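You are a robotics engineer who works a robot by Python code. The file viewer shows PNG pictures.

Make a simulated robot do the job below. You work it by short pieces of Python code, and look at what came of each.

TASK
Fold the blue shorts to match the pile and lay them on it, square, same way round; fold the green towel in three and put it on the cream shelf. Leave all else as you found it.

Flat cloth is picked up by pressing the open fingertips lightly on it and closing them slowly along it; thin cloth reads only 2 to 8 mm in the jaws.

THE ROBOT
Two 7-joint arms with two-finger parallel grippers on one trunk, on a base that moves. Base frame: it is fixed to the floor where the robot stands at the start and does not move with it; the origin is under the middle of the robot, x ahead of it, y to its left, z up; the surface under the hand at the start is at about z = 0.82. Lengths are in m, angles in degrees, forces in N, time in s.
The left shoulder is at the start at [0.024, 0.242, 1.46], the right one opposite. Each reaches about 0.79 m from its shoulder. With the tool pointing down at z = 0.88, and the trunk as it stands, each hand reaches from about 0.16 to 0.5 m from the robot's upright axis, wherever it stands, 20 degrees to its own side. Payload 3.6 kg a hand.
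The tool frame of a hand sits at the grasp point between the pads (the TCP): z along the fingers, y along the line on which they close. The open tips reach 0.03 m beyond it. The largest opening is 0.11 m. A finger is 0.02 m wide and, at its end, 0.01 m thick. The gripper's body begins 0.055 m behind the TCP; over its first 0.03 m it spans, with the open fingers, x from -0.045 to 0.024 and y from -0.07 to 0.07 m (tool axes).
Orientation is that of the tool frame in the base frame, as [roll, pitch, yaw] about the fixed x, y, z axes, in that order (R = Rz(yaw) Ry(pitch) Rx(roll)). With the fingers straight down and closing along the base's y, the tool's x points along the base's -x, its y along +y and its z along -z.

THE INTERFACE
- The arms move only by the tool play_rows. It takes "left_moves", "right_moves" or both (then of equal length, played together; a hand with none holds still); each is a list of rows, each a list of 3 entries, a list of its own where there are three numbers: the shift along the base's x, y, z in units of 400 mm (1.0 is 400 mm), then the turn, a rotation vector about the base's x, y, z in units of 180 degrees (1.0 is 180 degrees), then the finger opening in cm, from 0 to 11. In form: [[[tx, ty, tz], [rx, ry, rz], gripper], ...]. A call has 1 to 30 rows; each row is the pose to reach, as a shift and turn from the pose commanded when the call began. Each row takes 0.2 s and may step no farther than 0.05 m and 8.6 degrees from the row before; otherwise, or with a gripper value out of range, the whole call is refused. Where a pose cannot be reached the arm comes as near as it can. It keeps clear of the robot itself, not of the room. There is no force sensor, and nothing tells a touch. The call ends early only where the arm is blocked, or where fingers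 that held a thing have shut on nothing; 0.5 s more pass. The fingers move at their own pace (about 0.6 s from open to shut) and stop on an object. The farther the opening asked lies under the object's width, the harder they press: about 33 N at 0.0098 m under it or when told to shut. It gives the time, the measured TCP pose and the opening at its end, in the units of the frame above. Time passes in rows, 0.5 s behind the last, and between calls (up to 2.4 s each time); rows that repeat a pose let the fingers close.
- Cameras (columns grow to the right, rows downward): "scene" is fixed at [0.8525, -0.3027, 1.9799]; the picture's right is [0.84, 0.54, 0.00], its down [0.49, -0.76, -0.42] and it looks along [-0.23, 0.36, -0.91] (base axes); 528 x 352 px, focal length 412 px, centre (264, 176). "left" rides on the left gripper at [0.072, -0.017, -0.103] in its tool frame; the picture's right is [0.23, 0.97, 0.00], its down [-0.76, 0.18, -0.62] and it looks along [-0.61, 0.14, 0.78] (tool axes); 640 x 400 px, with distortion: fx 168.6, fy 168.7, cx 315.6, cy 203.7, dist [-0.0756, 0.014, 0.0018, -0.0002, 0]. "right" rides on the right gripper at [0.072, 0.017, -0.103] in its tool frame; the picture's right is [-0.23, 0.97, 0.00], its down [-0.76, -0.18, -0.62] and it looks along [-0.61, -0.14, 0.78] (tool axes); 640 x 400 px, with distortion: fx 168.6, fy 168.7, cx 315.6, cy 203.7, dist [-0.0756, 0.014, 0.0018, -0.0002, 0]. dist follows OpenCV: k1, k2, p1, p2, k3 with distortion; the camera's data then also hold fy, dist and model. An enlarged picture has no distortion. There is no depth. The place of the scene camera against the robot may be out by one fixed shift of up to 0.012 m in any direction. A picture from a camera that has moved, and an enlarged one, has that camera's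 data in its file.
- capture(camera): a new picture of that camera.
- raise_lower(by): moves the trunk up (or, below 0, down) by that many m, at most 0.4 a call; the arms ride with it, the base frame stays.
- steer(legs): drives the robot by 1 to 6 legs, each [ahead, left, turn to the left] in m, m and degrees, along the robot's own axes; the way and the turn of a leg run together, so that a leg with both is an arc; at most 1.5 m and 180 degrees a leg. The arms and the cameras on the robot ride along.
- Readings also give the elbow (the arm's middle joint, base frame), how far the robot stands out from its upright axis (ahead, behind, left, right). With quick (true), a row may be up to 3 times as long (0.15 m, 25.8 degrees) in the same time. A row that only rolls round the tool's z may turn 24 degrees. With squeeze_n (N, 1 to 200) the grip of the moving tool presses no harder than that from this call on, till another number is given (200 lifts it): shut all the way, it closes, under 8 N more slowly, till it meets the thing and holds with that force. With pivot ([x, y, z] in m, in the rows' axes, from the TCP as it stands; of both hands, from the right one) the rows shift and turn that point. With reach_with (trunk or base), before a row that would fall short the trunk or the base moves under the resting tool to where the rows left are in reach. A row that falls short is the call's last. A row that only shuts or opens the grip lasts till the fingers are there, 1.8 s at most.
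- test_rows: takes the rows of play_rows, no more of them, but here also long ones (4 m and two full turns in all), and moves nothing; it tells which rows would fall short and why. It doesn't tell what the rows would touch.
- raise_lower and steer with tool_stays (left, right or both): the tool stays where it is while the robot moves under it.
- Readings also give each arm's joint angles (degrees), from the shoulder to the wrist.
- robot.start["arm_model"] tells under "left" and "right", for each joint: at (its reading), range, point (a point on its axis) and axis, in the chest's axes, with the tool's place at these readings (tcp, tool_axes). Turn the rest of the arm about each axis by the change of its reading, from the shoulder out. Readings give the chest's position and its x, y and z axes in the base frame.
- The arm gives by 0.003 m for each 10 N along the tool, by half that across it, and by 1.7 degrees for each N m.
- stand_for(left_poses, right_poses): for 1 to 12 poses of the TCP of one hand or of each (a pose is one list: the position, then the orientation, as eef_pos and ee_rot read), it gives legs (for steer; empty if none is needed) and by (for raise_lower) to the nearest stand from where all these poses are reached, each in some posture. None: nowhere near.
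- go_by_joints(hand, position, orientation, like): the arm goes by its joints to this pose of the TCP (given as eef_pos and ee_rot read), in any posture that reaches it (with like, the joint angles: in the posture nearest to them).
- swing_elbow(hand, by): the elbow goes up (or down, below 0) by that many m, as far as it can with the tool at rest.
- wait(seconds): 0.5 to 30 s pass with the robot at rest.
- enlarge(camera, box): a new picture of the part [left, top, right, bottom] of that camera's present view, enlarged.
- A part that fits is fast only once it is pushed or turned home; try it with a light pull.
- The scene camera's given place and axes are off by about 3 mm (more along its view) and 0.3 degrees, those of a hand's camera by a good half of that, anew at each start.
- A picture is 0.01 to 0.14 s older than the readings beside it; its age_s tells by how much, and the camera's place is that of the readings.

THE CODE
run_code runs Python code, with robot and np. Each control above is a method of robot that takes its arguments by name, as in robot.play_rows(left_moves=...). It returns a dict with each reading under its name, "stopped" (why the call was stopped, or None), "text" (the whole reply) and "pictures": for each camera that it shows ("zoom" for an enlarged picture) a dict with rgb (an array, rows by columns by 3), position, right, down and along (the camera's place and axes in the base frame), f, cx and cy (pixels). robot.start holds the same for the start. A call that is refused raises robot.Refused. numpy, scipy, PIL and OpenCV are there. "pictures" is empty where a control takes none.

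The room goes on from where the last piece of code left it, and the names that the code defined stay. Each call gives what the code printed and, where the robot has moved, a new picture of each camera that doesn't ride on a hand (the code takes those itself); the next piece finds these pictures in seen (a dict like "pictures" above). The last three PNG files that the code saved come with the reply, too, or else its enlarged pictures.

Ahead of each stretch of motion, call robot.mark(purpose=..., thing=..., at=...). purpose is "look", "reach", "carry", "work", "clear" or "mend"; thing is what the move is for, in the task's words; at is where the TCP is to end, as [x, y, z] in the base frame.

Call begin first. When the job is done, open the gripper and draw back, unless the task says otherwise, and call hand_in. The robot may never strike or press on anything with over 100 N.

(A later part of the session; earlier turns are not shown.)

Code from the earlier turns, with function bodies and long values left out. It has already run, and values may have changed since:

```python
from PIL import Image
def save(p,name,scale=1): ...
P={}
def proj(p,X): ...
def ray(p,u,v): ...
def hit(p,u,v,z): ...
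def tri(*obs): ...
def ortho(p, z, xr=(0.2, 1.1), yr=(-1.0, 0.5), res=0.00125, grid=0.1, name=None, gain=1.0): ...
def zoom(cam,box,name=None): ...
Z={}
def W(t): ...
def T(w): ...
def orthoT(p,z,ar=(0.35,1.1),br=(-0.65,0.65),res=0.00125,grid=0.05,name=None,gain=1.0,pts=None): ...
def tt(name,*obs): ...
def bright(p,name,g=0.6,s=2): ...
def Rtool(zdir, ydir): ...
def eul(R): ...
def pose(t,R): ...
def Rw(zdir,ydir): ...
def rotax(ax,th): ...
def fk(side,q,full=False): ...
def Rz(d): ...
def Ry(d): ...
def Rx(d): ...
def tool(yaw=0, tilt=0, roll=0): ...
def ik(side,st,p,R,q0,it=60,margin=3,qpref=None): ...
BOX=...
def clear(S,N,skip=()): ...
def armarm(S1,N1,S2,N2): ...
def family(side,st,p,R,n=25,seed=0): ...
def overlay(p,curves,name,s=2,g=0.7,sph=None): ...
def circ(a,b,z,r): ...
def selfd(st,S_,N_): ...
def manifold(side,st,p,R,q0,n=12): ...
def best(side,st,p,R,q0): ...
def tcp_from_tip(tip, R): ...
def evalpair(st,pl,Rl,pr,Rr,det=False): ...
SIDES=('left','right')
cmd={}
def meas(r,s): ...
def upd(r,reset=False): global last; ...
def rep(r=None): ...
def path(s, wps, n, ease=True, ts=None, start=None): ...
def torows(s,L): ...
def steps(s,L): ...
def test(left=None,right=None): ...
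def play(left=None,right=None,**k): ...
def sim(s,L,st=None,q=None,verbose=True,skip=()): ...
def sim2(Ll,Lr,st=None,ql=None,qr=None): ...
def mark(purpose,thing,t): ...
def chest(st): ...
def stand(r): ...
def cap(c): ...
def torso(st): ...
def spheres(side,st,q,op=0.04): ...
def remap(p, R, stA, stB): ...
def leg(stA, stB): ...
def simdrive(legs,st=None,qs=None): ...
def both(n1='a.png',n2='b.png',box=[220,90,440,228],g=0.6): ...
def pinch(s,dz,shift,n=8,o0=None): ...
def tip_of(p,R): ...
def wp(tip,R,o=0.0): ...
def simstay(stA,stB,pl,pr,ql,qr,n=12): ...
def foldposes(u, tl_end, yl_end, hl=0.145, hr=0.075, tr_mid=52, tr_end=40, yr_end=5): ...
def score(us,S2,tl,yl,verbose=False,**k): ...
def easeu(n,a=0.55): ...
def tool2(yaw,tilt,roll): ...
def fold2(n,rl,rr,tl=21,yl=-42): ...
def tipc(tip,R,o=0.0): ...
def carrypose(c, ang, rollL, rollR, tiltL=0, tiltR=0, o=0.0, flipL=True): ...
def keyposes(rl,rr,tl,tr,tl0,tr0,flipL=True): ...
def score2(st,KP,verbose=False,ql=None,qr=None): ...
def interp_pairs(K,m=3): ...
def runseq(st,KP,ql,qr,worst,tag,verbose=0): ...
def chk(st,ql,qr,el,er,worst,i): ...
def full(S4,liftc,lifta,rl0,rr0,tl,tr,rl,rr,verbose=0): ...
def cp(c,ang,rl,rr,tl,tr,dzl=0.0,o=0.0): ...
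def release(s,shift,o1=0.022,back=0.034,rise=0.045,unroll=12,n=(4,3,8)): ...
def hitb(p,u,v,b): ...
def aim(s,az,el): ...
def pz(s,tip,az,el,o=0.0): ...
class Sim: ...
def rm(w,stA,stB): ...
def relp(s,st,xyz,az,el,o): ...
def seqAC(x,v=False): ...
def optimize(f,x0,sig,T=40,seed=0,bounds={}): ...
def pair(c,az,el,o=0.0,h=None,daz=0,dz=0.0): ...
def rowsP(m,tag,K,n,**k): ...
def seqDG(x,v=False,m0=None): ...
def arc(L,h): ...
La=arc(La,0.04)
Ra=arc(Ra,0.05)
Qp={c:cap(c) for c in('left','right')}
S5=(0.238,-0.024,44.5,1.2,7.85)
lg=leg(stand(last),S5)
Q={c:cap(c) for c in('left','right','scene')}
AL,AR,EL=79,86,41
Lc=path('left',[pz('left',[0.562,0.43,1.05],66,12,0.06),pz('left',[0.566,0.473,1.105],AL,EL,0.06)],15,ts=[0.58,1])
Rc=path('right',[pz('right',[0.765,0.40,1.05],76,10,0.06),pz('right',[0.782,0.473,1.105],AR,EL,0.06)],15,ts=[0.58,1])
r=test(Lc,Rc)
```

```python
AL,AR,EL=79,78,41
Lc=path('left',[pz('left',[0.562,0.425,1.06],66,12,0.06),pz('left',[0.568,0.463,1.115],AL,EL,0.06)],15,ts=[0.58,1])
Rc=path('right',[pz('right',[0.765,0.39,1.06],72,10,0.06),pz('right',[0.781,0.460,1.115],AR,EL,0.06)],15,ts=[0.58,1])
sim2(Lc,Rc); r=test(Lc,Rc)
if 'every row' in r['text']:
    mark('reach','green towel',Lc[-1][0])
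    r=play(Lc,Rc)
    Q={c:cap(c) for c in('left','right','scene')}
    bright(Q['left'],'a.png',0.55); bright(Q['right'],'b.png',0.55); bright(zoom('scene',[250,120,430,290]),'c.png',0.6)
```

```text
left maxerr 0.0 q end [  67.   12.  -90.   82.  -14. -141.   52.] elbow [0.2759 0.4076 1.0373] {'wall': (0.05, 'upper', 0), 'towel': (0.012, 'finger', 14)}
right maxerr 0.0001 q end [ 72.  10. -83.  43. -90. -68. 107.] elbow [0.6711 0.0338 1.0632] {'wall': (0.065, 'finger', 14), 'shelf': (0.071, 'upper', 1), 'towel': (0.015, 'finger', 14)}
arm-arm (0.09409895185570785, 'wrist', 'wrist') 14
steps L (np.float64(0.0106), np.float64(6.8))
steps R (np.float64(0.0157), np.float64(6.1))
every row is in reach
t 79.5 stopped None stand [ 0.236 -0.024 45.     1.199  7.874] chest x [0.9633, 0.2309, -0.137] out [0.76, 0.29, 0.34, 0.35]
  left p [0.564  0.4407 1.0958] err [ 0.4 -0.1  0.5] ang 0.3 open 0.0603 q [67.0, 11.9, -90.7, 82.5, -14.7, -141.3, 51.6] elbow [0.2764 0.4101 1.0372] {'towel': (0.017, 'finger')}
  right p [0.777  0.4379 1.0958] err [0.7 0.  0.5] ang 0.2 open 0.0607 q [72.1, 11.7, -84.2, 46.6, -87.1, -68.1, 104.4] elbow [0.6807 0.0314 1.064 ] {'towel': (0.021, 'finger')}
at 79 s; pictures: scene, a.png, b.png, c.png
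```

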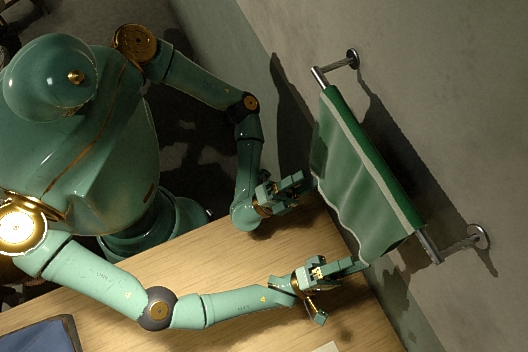

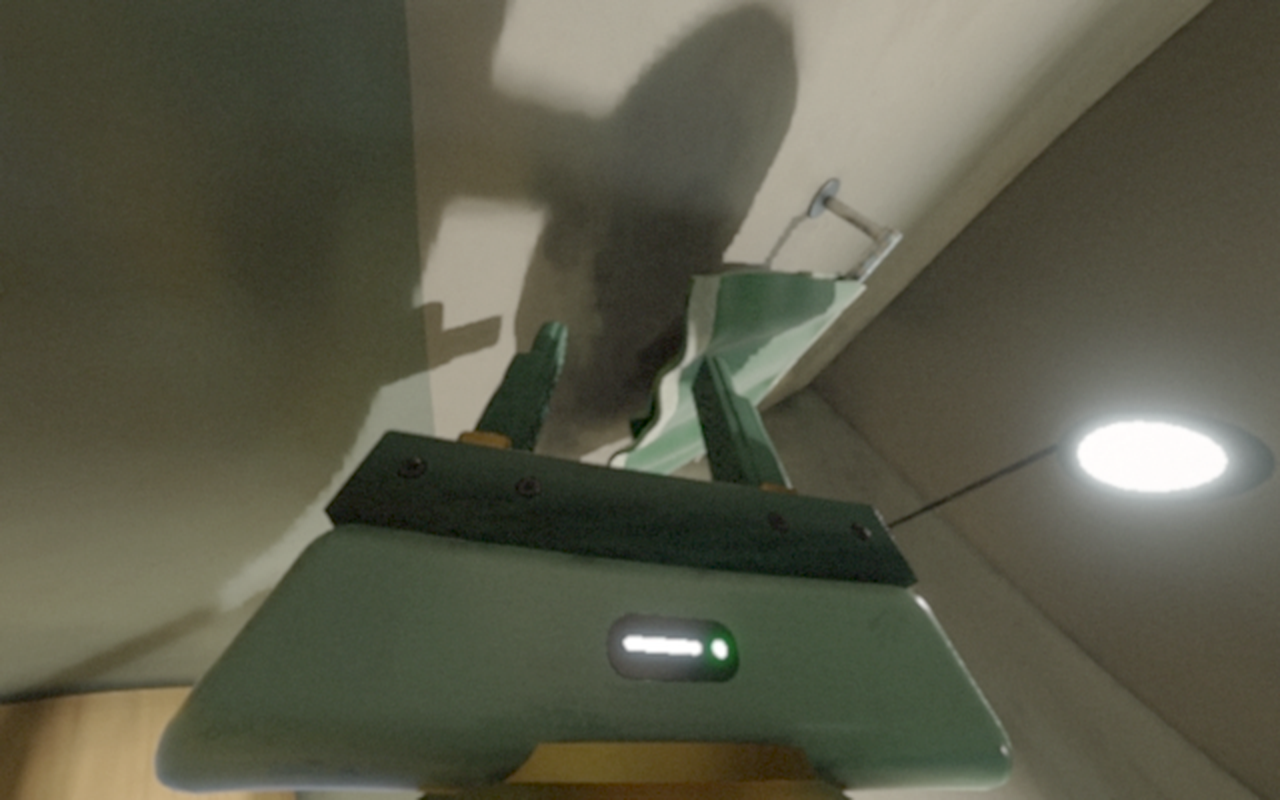

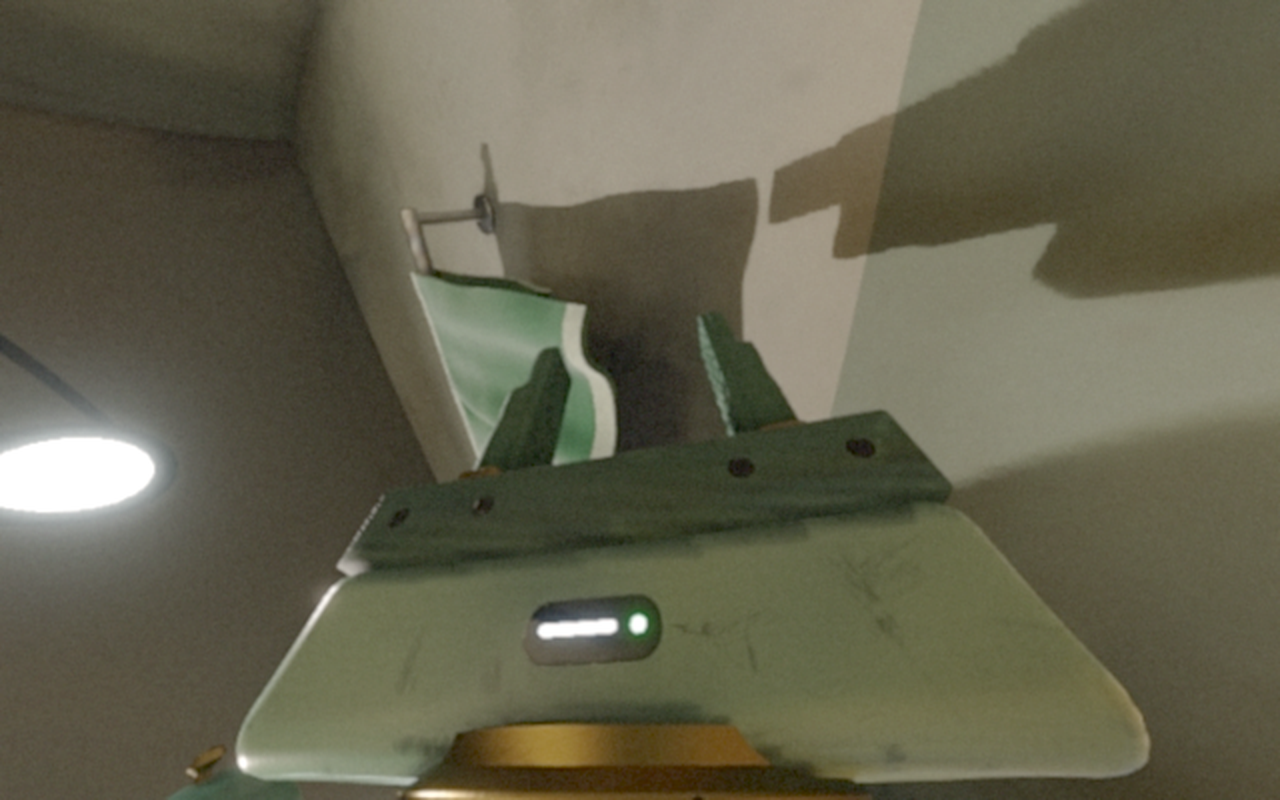

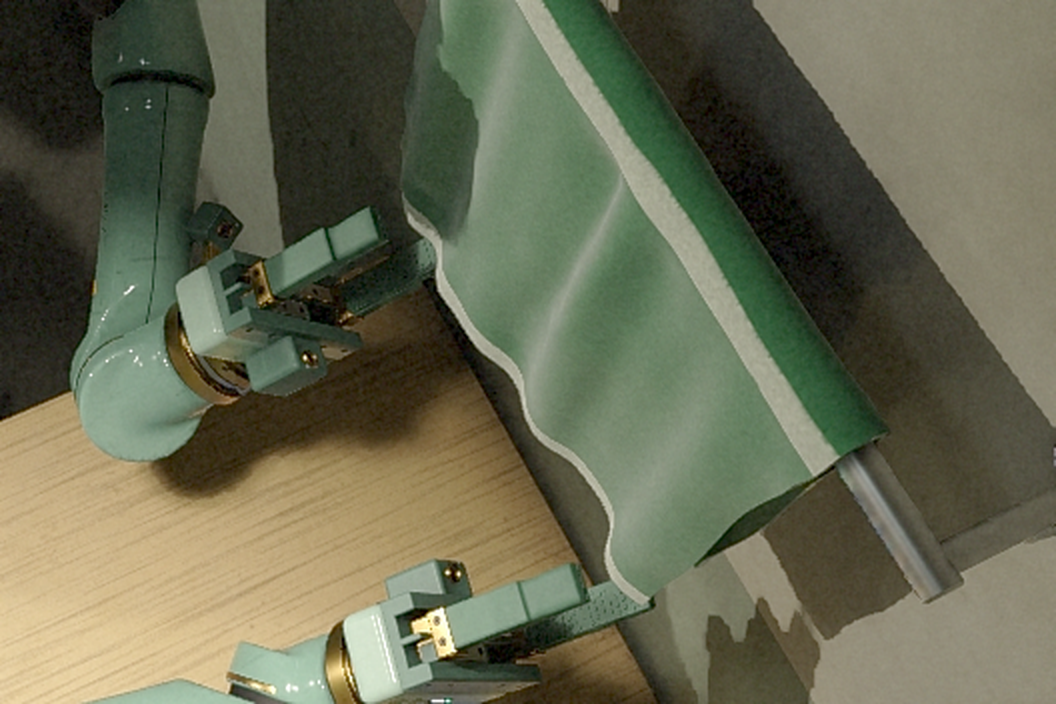

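```python
tt('near',(Q['left'],693/2,278/2),(Z['tw_near'],366/2,620/2))
tt('near L only',(Q['left'],693/2,278/2),(Z['tw_l'],832/2,153/2))
tt('far',(Q['right'],586/2,305/2),(Z['tw_far'],220/2,629/2))
tt('far LR',(Q['right'],586/2,305/2),(Q['left'],612/2,468/2))
tt('back far',(Q['right'],550/2,292/2),(Z['tw_far'],325/2,555/2))
for u,v in[(686,355),(660,385),(657,420)]: print(T(hit(Q['left'],u/2,v/2,1.143)))
for u,v in[(583,350),(608,380),(617,430)]: print(T(hit(Q['right'],u/2,v/2,1.143)))
```

```text
near T [0.5434 0.4654 1.1333] err [0.0103 0.0103]
near L only T [0.5364 0.4697 1.143 ] err [0.0002 0.0002]
far T [0.8009 0.4632 1.1459] err [0.0012 0.0012]
far LR T [0.7848 0.4967 1.2031] err [0.0098 0.0098]
back far T [0.8014 0.4778 1.1965] err [0.0012 0.0012]
[0.568  0.4525 1.143 ]
[0.5936 0.4563 1.143 ]
[0.6129 0.4464 1.143 ]
[0.7799 0.4544 1.143 ]
[0.758 0.468 1.143]
[0.7242 0.4699 1.143 ]
at 79 s; pictures: none, as the robot has not moved
```

```python
gl=pz('left',[0.563,0.468,1.166],AL,EL,0.055); gr=pz('right',[0.777,0.467,1.168],AR,EL,0.055)
Lc=path('left',[gl],5); Rc=path('right',[gr],5)
def closing(L,n=4,d=np.array([0,0,0.0008])):
    p,R,o=L[-1]; X=[(p+d*k,R,o*(1-k/n)) for k in range(1,n+1)]; return L+X+[(X[-1][0]+d*0.3,R,0.0)]
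Lc=closing(Lc); Rc=closing(Rc)
sim2(Lc,Rc)
mark('reach','green towel',gl[0])
r=play(Lc,Rc)
both(box=[220,90,440,228]); bright(zoom('scene',[250,120,430,290]),'c.png',0.6)
```

```text
left maxerr 0.0002 q end [  73.   15.  -90.   90.  -11. -140.   45.] elbow [0.2731 0.429  1.0674] {'wall': (0.058, 'finger', 4), 'towel': (-0.011, 'finger', 3)}
right maxerr 0.0002 q end [ 77.  13. -83.  53. -84. -61.  98.] elbow [0.6906 0.0267 1.0892] {'wall': (0.059, 'finger', 4), 'shelf': (0.062, 'cam', 9), 'towel': (-0.011, 'finger', 3)}
arm-arm (0.0942184622816255, 'wrist', 'wrist') 0
t 88.2 stopped None stand [ 0.236 -0.024 45.     1.199  7.874] chest x [0.9633, 0.2309, -0.137] out [0.74, 0.29, 0.35, 0.37]
  left p [0.5592 0.4461 1.1497] err [ 0.5  0.3 -0.1] ang 0.4 open 0.0037 q [72.3, 14.8, -88.9, 90.5, -12.6, -139.6, 43.7] elbow [0.2732 0.4305 1.064 ] {'towel': (-0.011, 'finger')}
  right p [0.7728 0.4449 1.1512] err [ 0.6  0.1 -0.6] ang 0.0 open 0.0044 q [76.2, 14.8, -82.3, 55.6, -84.2, -60.4, 95.7] elbow [0.6971 0.0238 1.0871] {'towel': (-0.011, 'finger')}
at 88 s; pictures: scene, a.png, b.png, c.png
```

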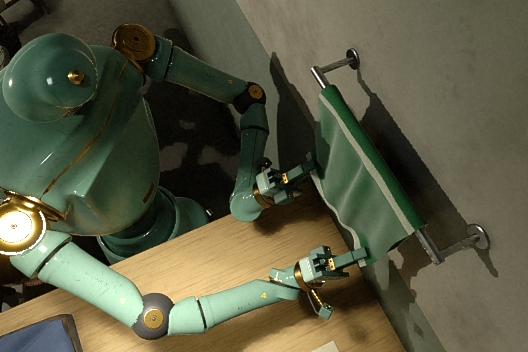

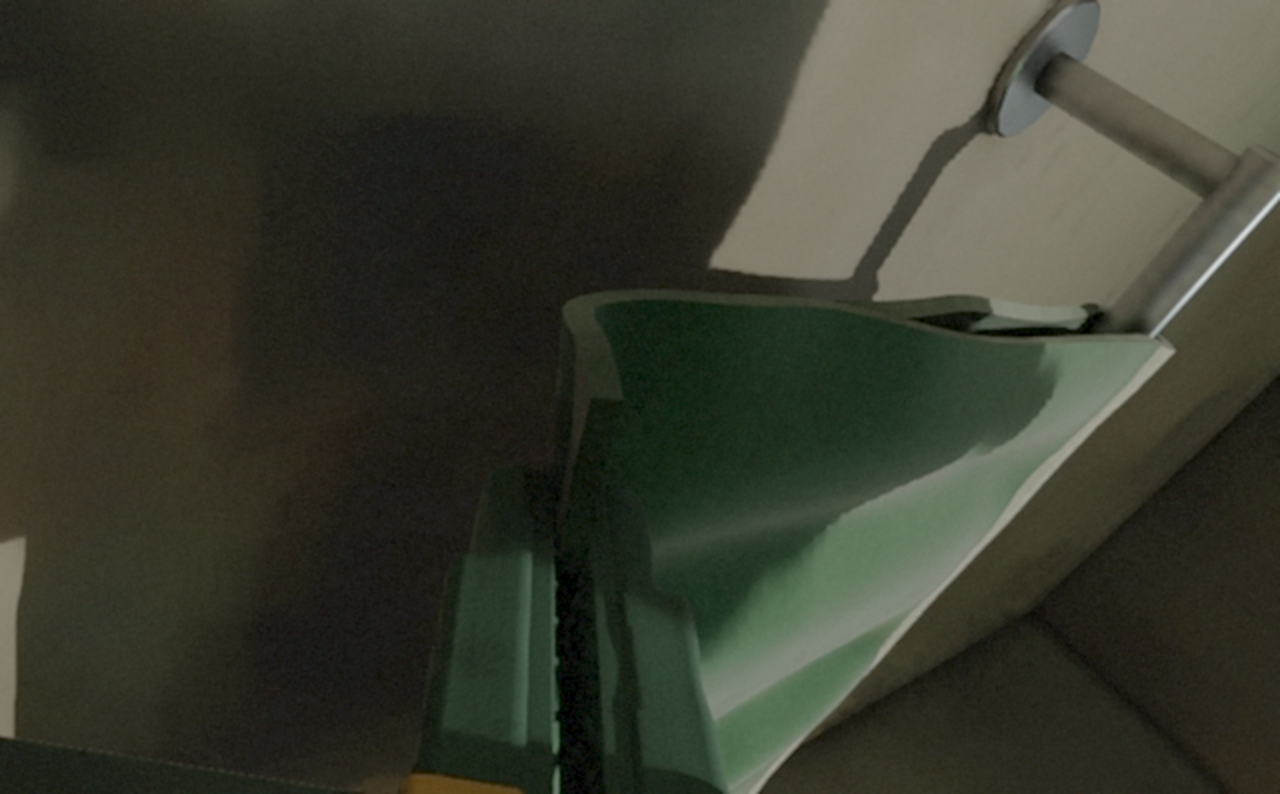

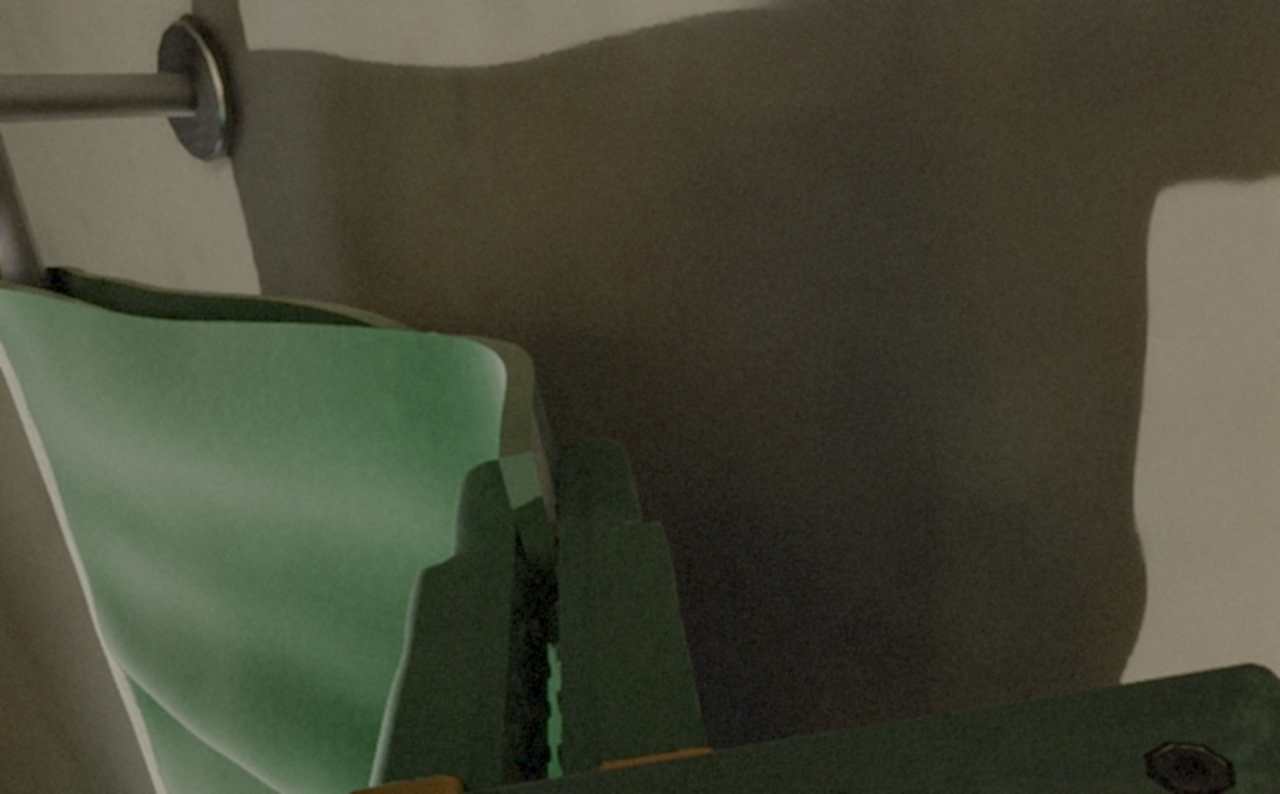

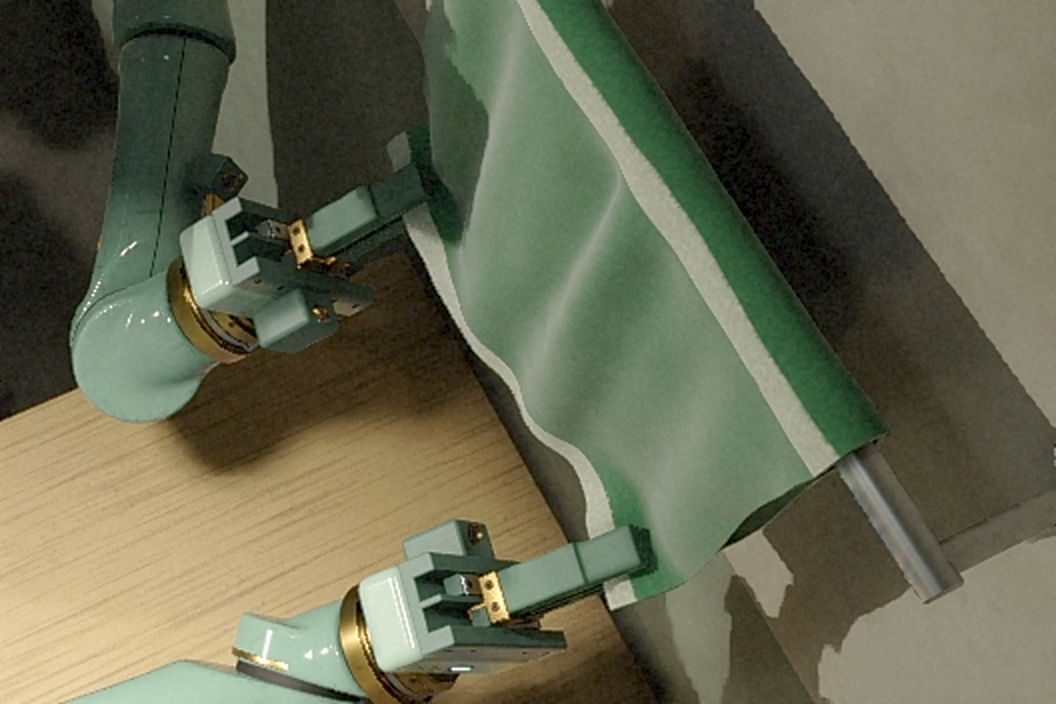

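```python
HT=0.113
mN=Sim()
def seqDG(x,v=False,m0=None):
    m=mN.copy(); m.w={}
    bc=x['bc']
    rowsP(m,'D',[pair([x['ma'],x['mb'],1.25],x['maz'],x['mel']),pair([x['da'],x['db'],1.405],x['daz'],x['del'],daz=x['dd'])],6,skip=('towel',),v=v)
    m.drive('E',(x['a6'],x['b6'],x['h6'],1.2,7.85),skip=('towel',),n=4)
    if v: print('after drive',[m.c[k][0] for k in SIDES])
    m.w['pileclear']=((m.c['right'][0][1]+0.30)/2,'','E')
    rowsP(m,'F1',[pair([0.85,bc,1.36],0,x['fel'])],3,skip=('towel',),v=v)
    rowsP(m,'F2',[pair([0.68,bc,1.17],0,x['hel']),pair([0.52,bc,0.985],0,x['gel'])],6,skip=('towel',),v=v)
    rowsP(m,'F3',[pair([0.60,bc,0.925],0,-112),pair([0.68,bc,0.845],0,-120)],3,skip=('towel',),v=v)
    rowsP(m,'G1',[pair([0.76,bc,0.87],0,-100,0.04),pair([0.84,bc,0.825],0,-90,0.04)],3,skip=('towel',),v=v)
    rowsP(m,'G2',[pair([0.70,bc,0.93],0,-85),pair([0.57,bc,0.845],0,-75)],4,skip=('towel',),v=v)
    return m
x0=dict(bc=0.02,ma=0.65,mb=0.37,maz=80,mel=18,da=0.63,db=0.28,daz=63,dd=0,**{'del':-10},a6=0.22,b6=-0.045,h6=4,fel=-25,hel=-55,gel=-100)
sig=dict(bc=0.015,ma=0.02,mb=0.02,maz=4,mel=8,da=0.02,db=0.02,daz=4,dd=5,**{'del':8},a6=0.01,b6=0.015,h6=3,fel=6,hel=6,gel=5)
bnd=dict(a6=(0.18,0.255),bc=(0.0,0.1),b6=(-0.08,0.05),gel=(-115,-70),fel=(-50,0),daz=(58,90),db=(0.15,0.30),mb=(0.3,0.40),dd=(-15,15))
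xd=optimize(seqDG,x0,sig,100,bounds=bnd)
mD=seqDG(xd,True); mD.show(0.06)
```

```text
988 0.026 {'bc': 0.049, 'ma': np.float64(0.67), 'mb': 0.388, 'maz': np.float64(75.653), 'mel': np.float64(35.571), 'da': np.float64(0.644), 'db': 0.3, 'daz': 63.425, 'dd': 0.716, 'del': np.float64(30.398), 'a6': 0.225, 'b6': -0.045, 'h6': np.float64(6.929), 'fel': -11.47, 'hel': np.float64(-58.096), 'gel': -105.31}
D [  93.    6.  -67.  119.   15. -141.   12.] [ 99.  55. -70. 126.   2. -60.  20.] [array([0.33, 0.42, 1.18]), array([ 0.77, -0.18,  1.21])]
after drive [array([0.6742, 0.0502, 1.3898]), array([ 0.7712, -0.1546,  1.3898])]
F1 [  96.   25.  -47.  101.   60. -101.  -14.] [ 115.   22.  -72.  100.   70. -117.   19.] [array([0.54, 0.35, 1.21]), array([ 0.61, -0.33,  1.29])]
F2 [  86.   45.  -77.  127.  147. -129.   33.] [  90.   25.  -83.  124.  139. -114.   54.] [array([0.47, 0.43, 1.15]), array([ 0.62, -0.35,  1.16])]
F3 [  73.   16.  -74.   57.  137. -141.   -1.] [  74.   13.  -79.   64.  136. -126.   12.] [array([0.54, 0.29, 1.08]), array([ 0.61, -0.29,  1.08])]
G1 [ 77.  -1. -58.  23.  83. -99. -46.] [  75.    4.  -70.   41.   93. -102.  -17.] [array([0.56, 0.21, 1.1 ]), array([ 0.61, -0.23,  1.09])]
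G2 [  43.   44.  -62.  134.   80. -121.   17.] [  69.   24.  -93.  127.   88. -123.   61.] [array([0.39, 0.42, 1.01]), array([ 0.59, -0.34,  1.05])]
{('left', 'shelf'): (0.035, 'wrist', ('G1', 1)), ('left', 'q4'): (0.035, '', ('G2', 3)), ('right', 'shelf'): (0.035, 'wrist', ('G1', 1)), ('right', 'q4'): (0.056, '', ('G2', 3))}
at 88 s; pictures: none, as the robot has not moved
```

```python
K=[pair([0.666,0.388,1.25],76,35),pair([0.644,0.30,1.405],63.4,28)]
Ld=path('left',[k[0] for k in K],13); Rd=path('right',[k[1] for k in K],13)
def seps(A,B): return [round(float(np.linalg.norm((a[0]+0.03*a[1][:,2])-(b[0]+0.03*b[1][:,2]))),3) for a,b in zip(A,B)]
print(seps(Ld,Rd)); sim2(Ld,Rd); r=test(Ld,Rd)
if 'every row' in r['text']:
    mark('carry','green towel',Ld[-1][0])
    r=play(Ld,Rd)
    S6=(0.225,-0.045,7.5,1.2,7.85); lg=leg(stand(last),S6); print(lg); simdrive([lg])
    bright(zoom('scene',[150,20,510,300]),'c.png',0.6)
```

```text
[0.215, 0.216, 0.218, 0.221, 0.224, 0.227, 0.229, 0.23, 0.23, 0.229, 0.228, 0.227, 0.226]
left maxerr 0.0002 q end [  92.    4.  -64.  118.   16. -143.   11.] elbow [0.338  0.4098 1.1766] {'wall': (0.067, 'upper', 1), 'towel': (-0.011, 'finger', 0)}
right maxerr 0.0 q end [102.  56. -72. 127.   7. -61.  18.] elbow [ 0.765  -0.1802  1.2189] {'shelf': (0.039, 'cam', 3), 'towel': (-0.007, 'finger', 0)}
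arm-arm (0.09657231536114672, 'wrist', 'wrist') 0
steps L (np.float64(0.0264), np.float64(2.2))
steps R (np.float64(0.0316), np.float64(2.4))
every row is in reach
t 91.2 stopped None stand [ 0.236 -0.024 45.     1.198  7.909] chest x [0.9632, 0.2309, -0.1376] out [0.56, 0.29, 0.31, 0.56]
  left p [0.5319 0.327  1.3914] err [0.8 0.1 0.5] ang 0.2 open 0.0037 q [92.9, 3.4, -65.0, 118.1, 18.3, -144.5, 12.6] elbow [0.3393 0.4125 1.181 ] {}
  right p [0.7335 0.226  1.3906] err [ 0.4  0.2 -0.3] ang 0.3 open 0.0044 q [103.1, 56.8, -73.3, 128.0, 7.9, -61.9, 19.5] elbow [ 0.7673 -0.1807  1.2219] {}
[-0.019515167548856724, -0.013772028816476569, -37.5]
end [ 0.225 -0.045  7.5    1.198  7.909] {('left', 'towel'): (0.072, 'upper', 8)}
at 91 s; pictures: scene, c.png
```

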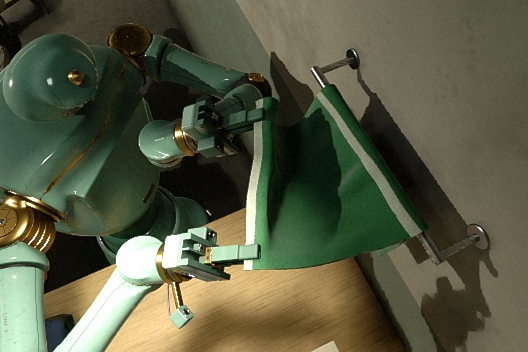

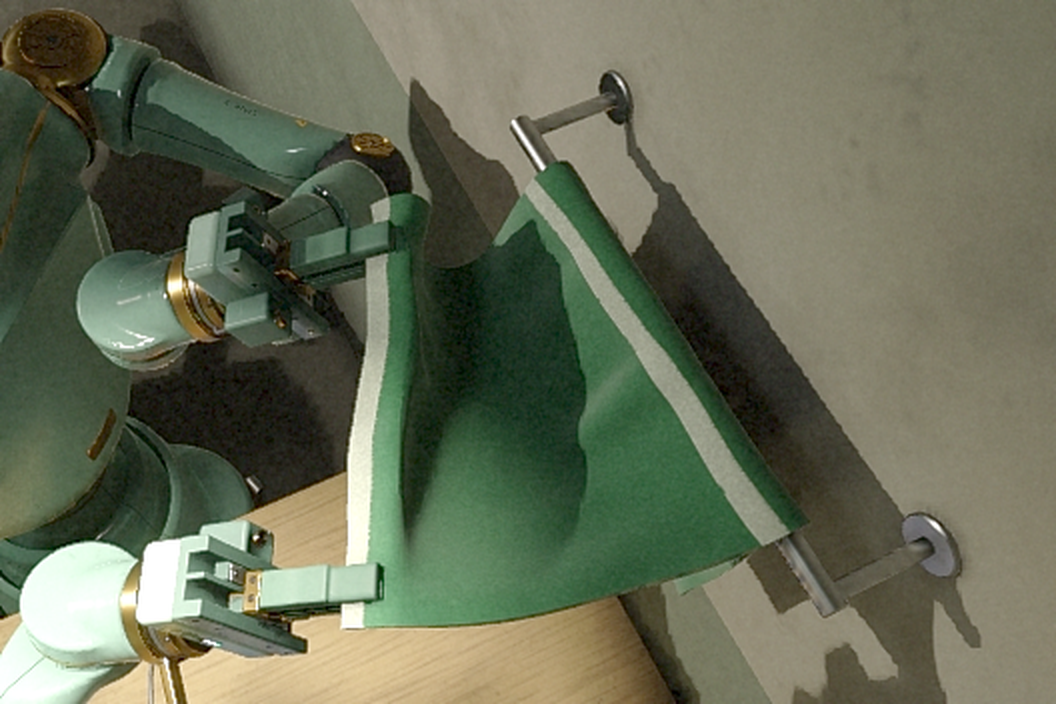

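```python
mark('carry','green towel',[0.67,0.05,1.39])
r=robot.steer(legs=[lg]); upd(r,True); rep(r)
for s in SIDES: cmd[s][2]=0.0
Q={c:cap(c) for c in('left','right','scene')}
bright(Q['left'],'a.png',0.6); bright(Q['right'],'b.png',0.6); bright(Q['scene'],'c.png',0.7)
```

```text
t 94.0 stopped None stand [ 0.224 -0.044  7.4    1.202  7.77 ] chest x [0.9034, -0.4069, -0.1352] out [0.56, 0.3, 0.31, 0.56]
  left p [0.6733 0.0534 1.39  ] err [0. 0. 0.] ang 0.0 open 0.0037 q [92.3, 3.6, -65.4, 118.4, 17.9, -144.5, 12.9] elbow [0.5728 0.2398 1.1819] {}
  right p [ 0.7713 -0.1506  1.3903] err [0. 0. 0.] ang 0.0 open 0.0044 q [103.6, 56.9, -74.9, 128.2, 7.1, -62.8, 20.9] elbow [ 0.5482 -0.4933  1.227 ] {}
at 94 s; pictures: scene, a.png, b.png, c.png
```

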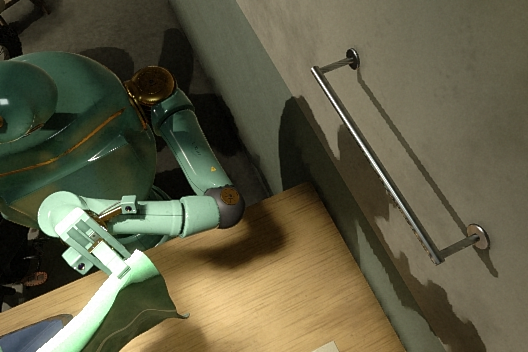

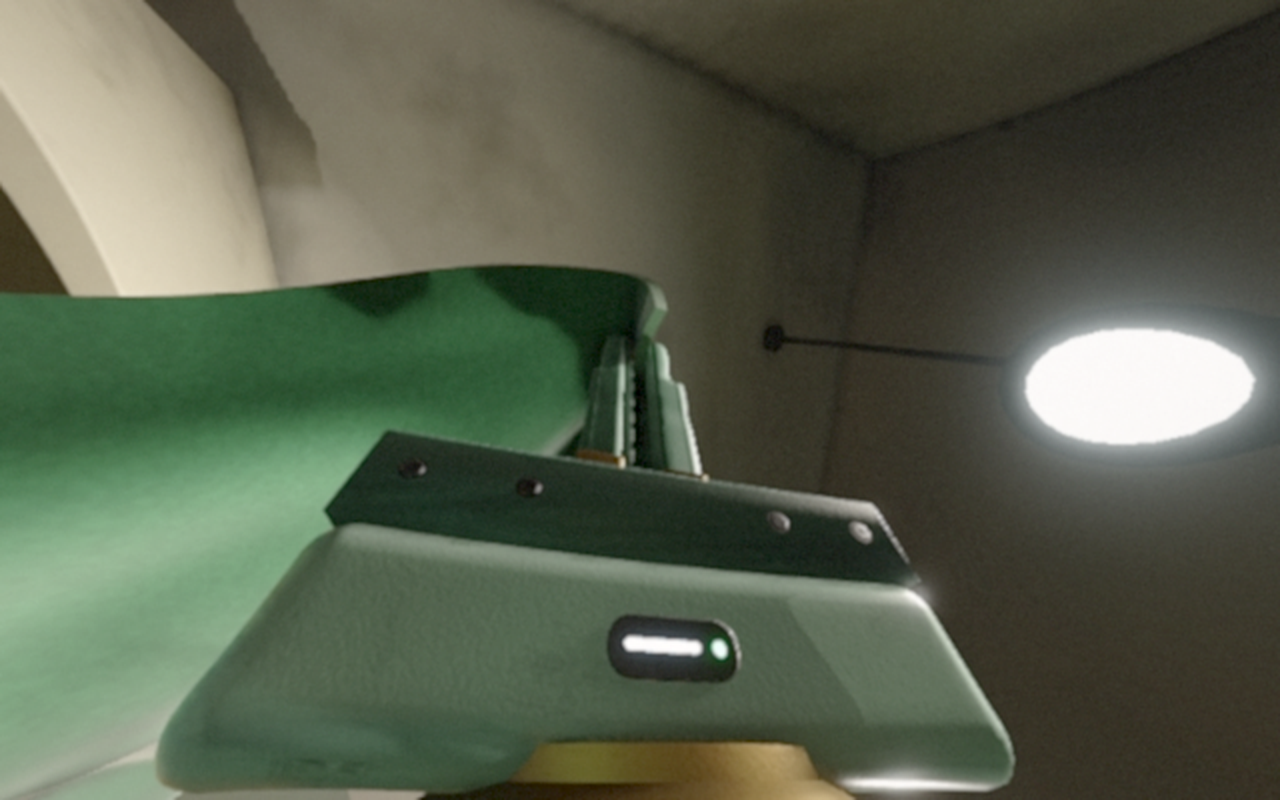

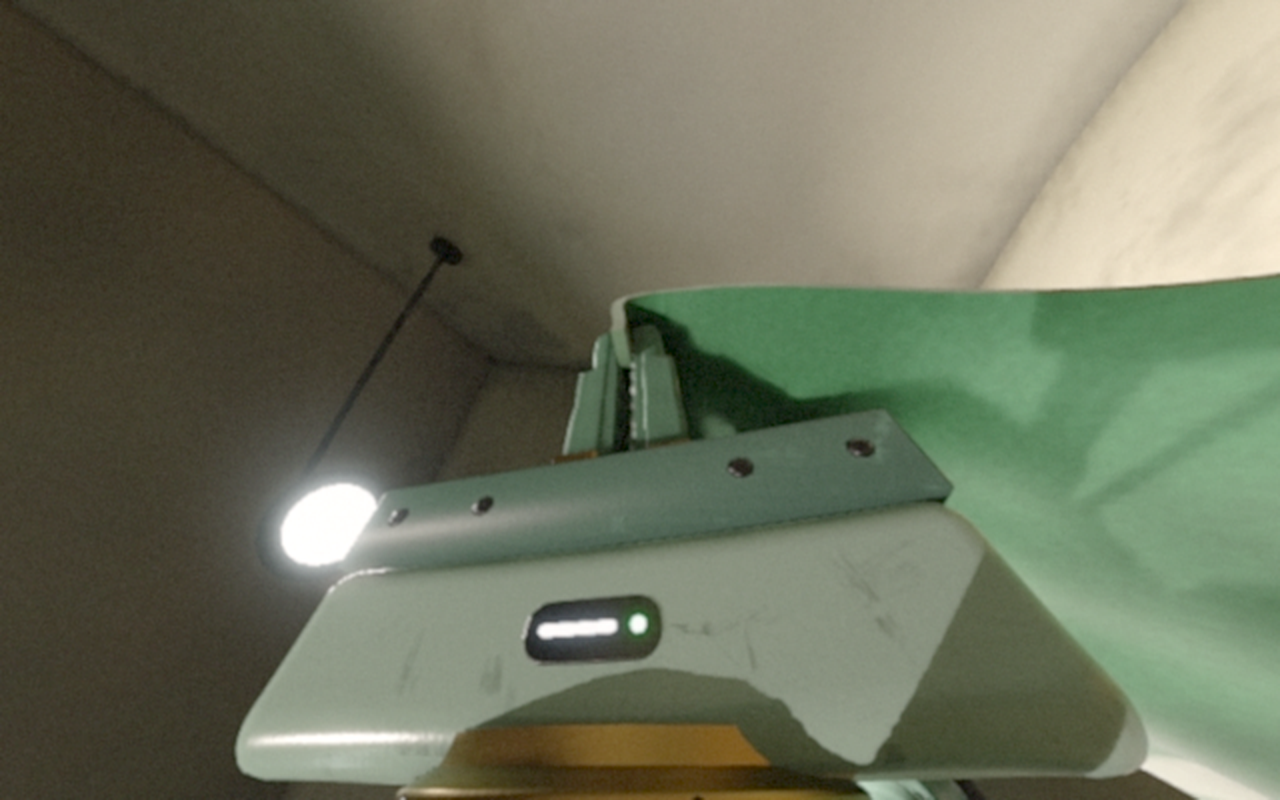

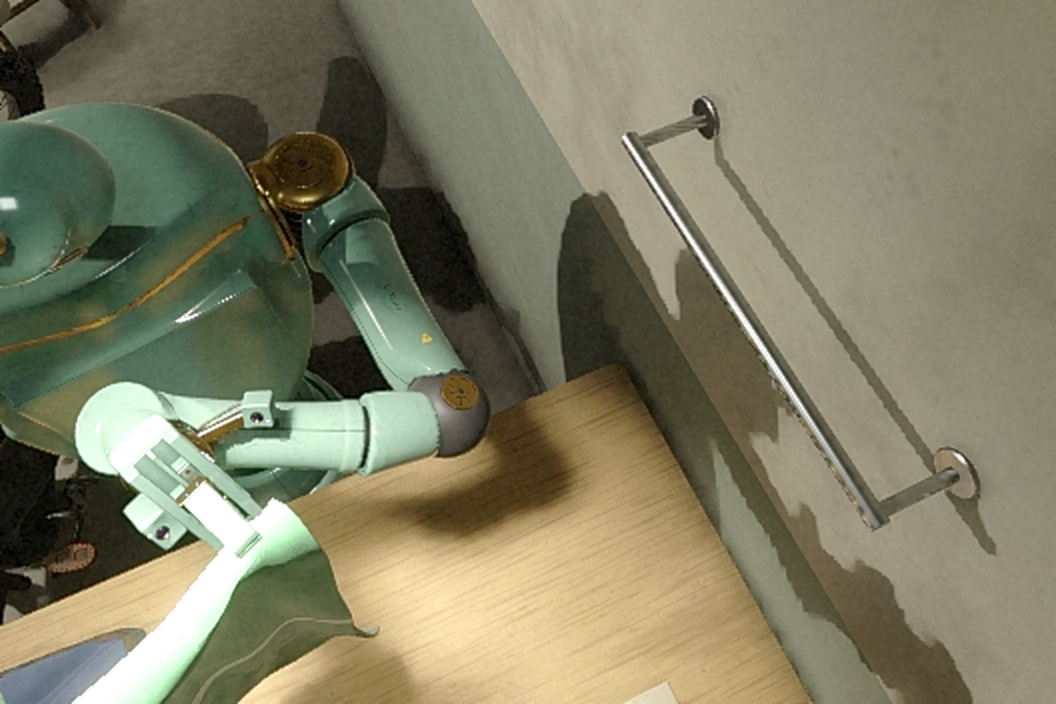

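```python
print([T(hit(Q['scene'],376/2,632/2,z)) for z in(0.92,0.95,0.98)])
bc=0.045
K=[pair([0.815,0.02,1.375],5,2),pair([0.852,bc,1.30],0,-14),pair([0.80,bc,1.245],0,-28),pair([0.67,bc,1.125],0,-64),pair([0.545,bc,0.995],0,-100)]
ts=[0.2,0.36,0.49,0.75,1]
Lf=path('left',[k[0] for k in K],30,ts=ts); Rf=path('right',[k[1] for k in K],30,ts=ts)
print(seps(Lf,Rf)); A,B=sim2(Lf,Rf); r=test(Lf,Rf)
print([np.round(a[0]) for a in A[::5]])
```

```text
[array([0.6978, 0.0735, 0.92  ]), array([0.703 , 0.0769, 0.95  ]), array([0.7083, 0.0802, 0.98  ])]
[0.225, 0.224, 0.224, 0.224, 0.224, 0.225, 0.226, 0.226, 0.226, 0.226, 0.226, 0.226, 0.226, 0.226, 0.226, 0.226, 0.226, 0.226, 0.226, 0.226, 0.226, 0.226, 0.226, 0.226, 0.226, 0.226, 0.226, 0.226, 0.226, 0.226]
left maxerr 0.0 q end [  90.   43.  -79.  125.  143. -125.   30.] elbow [0.4781 0.4248 1.172 ] {'wall': (0.072, 'upper', 28), 'towel': (0.003, 'upper', 24)}
right maxerr 0.0 q end [  95.   27.  -85.  124.  137. -113.   51.] elbow [ 0.6234 -0.3537  1.1885] {}
arm-arm (0.10707617127340097, 'wrist', 'wrist') 2
steps L (np.float64(0.0256), np.float64(5.9))
steps R (np.float64(0.0256), np.float64(5.9))
every row is in reach
[array([  93.,    6.,  -64.,  118.,   20., -141.,   13.]), array([  94.,   20.,  -56.,  116.,   39., -117.,    6.]), array([ 93.,  28., -53., 105.,  55., -97.,  -8.]), array([  93.,   33.,  -55.,  115.,   89., -121.,    9.]), array([  99.,   40.,  -66.,  122.,  124., -129.,   27.]), array([  96.,   42.,  -75.,  125.,  139., -127.,   30.])]
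at 96 s; pictures: scene
```

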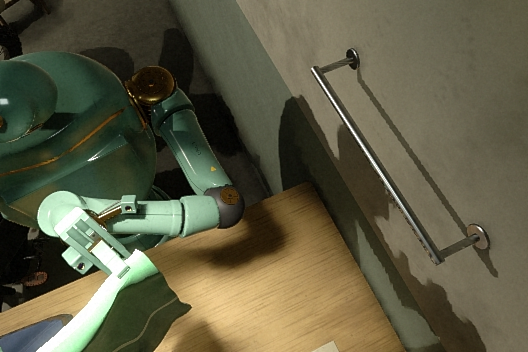

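```python
BOX.pop('towel',None)
K=[pair([0.815,0.02,1.37],5,2),pair([0.85,bc,1.305],0,-14)]
Lf=path('left',[k[0] for k in K],13,ts=[0.55,1]); Rf=path('right',[k[1] for k in K],13,ts=[0.55,1])
sim2(Lf,Rf); r=test(Lf,Rf)
if 'every row' in r['text']:
    mark('carry','green towel',Lf[-1][0])
    r=play(Lf,Rf)
    Q={c:cap(c) for c in('left','right','scene')}
    bright(Q['left'],'a.png',0.6); bright(Q['right'],'b.png',0.6); bright(Q['scene'],'c.png',0.7)
```

```text
left maxerr 0.0001 q end [ 93.  28. -53. 105.  58. -98.  -9.] elbow [0.525  0.3673 1.1921] {}
right maxerr 0.0002 q end [ 111.   25.  -76.  105.   70. -117.   25.] elbow [ 0.6163 -0.3445  1.2751] {}
arm-arm (0.10701872973035392, 'wrist', 'wrist') 2
steps L (np.float64(0.0213), np.float64(5.9))
steps R (np.float64(0.0133), np.float64(5.9))
every row is in reach
t 102.0 stopped None stand [ 0.224 -0.044  7.4    1.202  7.707] chest x [0.9035, -0.407, -0.1341] out [0.65, 0.3, 0.44, 0.42]
  left p [0.8199 0.1581 1.3124] err [-1.   0.1  0.1] ang 0.2 open 0.0037 q [91.4, 27.7, -51.1, 105.9, 58.5, -99.6, -9.5] elbow [0.5292 0.3669 1.187 ] {}
  right p [ 0.8203 -0.0682  1.3122] err [-0.6 -0.2 -0.1] ang 0.1 open 0.0044 q [110.9, 25.5, -75.8, 106.8, 70.6, -118.5, 25.9] elbow [ 0.6209 -0.3446  1.2751] {}
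at 102 s; pictures: scene, a.png, b.png, c.png
```

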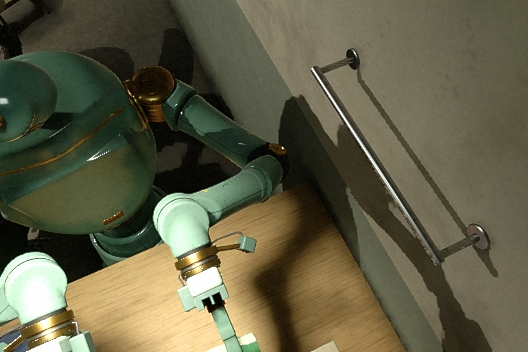

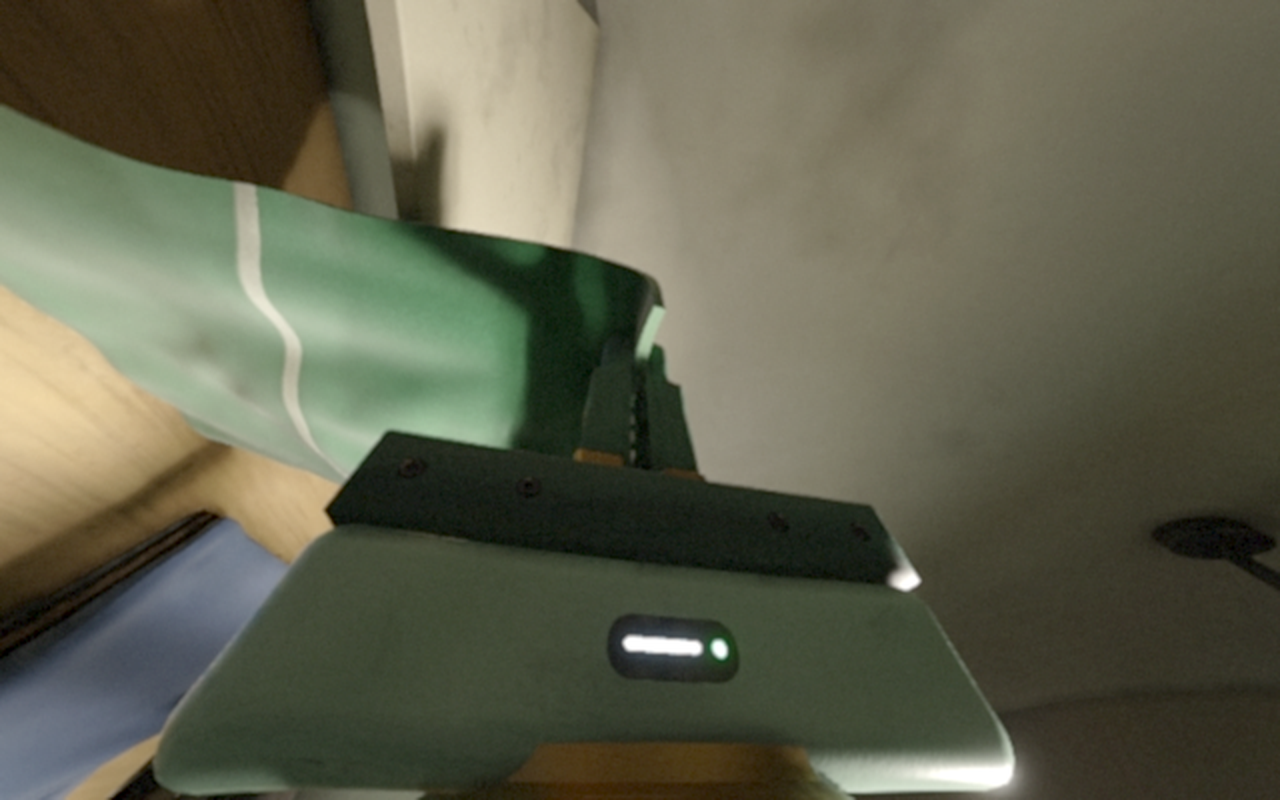

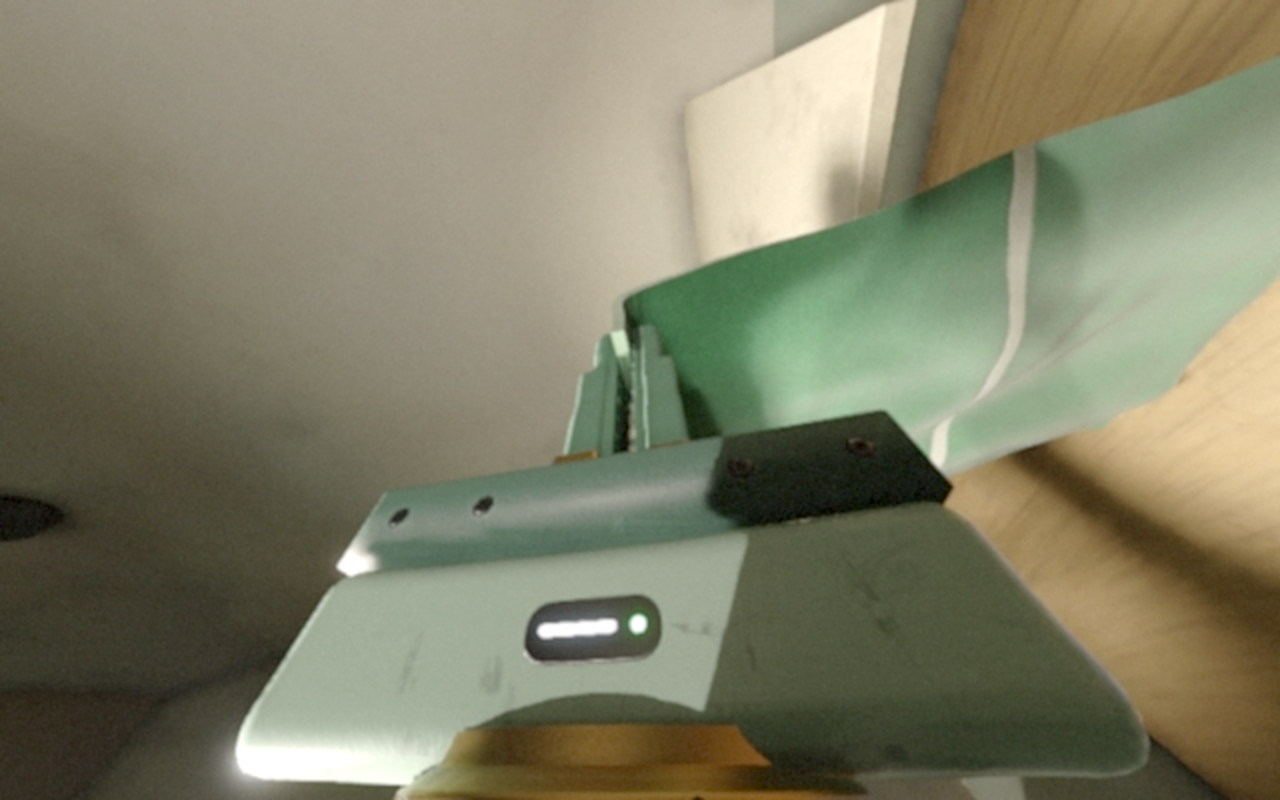

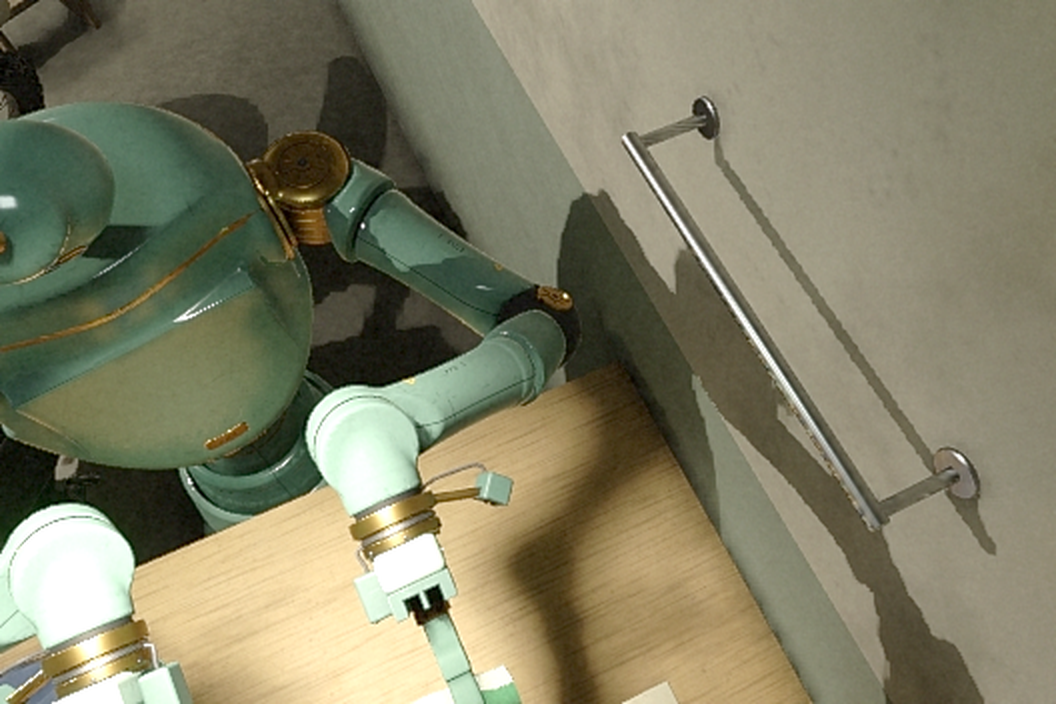

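```python
K=[pair([0.838,bc,1.268],0,-21),pair([0.785,bc,1.232],0,-33),pair([0.665,bc,1.12],0,-66),pair([0.545,bc,0.995],0,-100)]
ts=[0.12,0.27,0.63,1]
Lf=path('left',[k[0] for k in K],22,ts=ts); Rf=path('right',[k[1] for k in K],22,ts=ts)
sim2(Lf,Rf); r=test(Lf,Rf)
if 'every row' in r['text']:
    mark('work','green towel',Lf[-1][0])
    r=play(Lf,Rf)
    Q={c:cap(c) for c in('left','right','scene')}
    bright(Q['left'],'a.png',0.6); bright(Q['right'],'b.png',0.6)
    Is=[orthoT(Q[c],z,ar=(0.45,0.95),br=(-0.17,0.26),res=0.001,grid=0.05,gain=1.4) for c,z in[('scene',0.825),('left',0.828),('right',0.823)]]
    I=Image.new('RGB',(Is[0].width*3,Is[0].height))
    for i,x in enumerate(Is): I.paste(x,(i*x.width,0))
    I.save('c.png')
```

```text
left maxerr 0.0002 q end [  89.   43.  -78.  125.  143. -126.   31.] elbow [0.4778 0.4244 1.1695] {'wall': (0.073, 'upper', 21)}
right maxerr 0.0002 q end [  95.   27.  -85.  124.  137. -113.   51.] elbow [ 0.6229 -0.3537  1.1887] {}
arm-arm (0.1099981181843398, 'wrist', 'wrist') 9
steps L (np.float64(0.0241), np.float64(5.3))
steps R (np.float64(0.0241), np.float64(5.3))
every row is in reach
t 108.7 stopped None stand [ 0.224 -0.044  7.4    1.201  7.759] chest x [0.9034, -0.407, -0.135] out [0.44, 0.3, 0.5, 0.42]
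  left p [0.549  0.158  1.0251] err [-1.2  0.   0.6] ang 0.3 open 0.0037 q [91.5, 42.8, -80.1, 126.4, 142.4, -124.0, 30.5] elbow [0.4813 0.4268 1.1771] {}
  right p [ 0.549  -0.0673  1.0255] err [-1.2  0.7  1. ] ang 0.3 open 0.0044 q [96.5, 27.5, -86.0, 125.0, 136.5, -110.5, 51.0] elbow [ 0.6283 -0.353   1.1949] {}
at 109 s; pictures: scene, a.png, b.png, c.png
```

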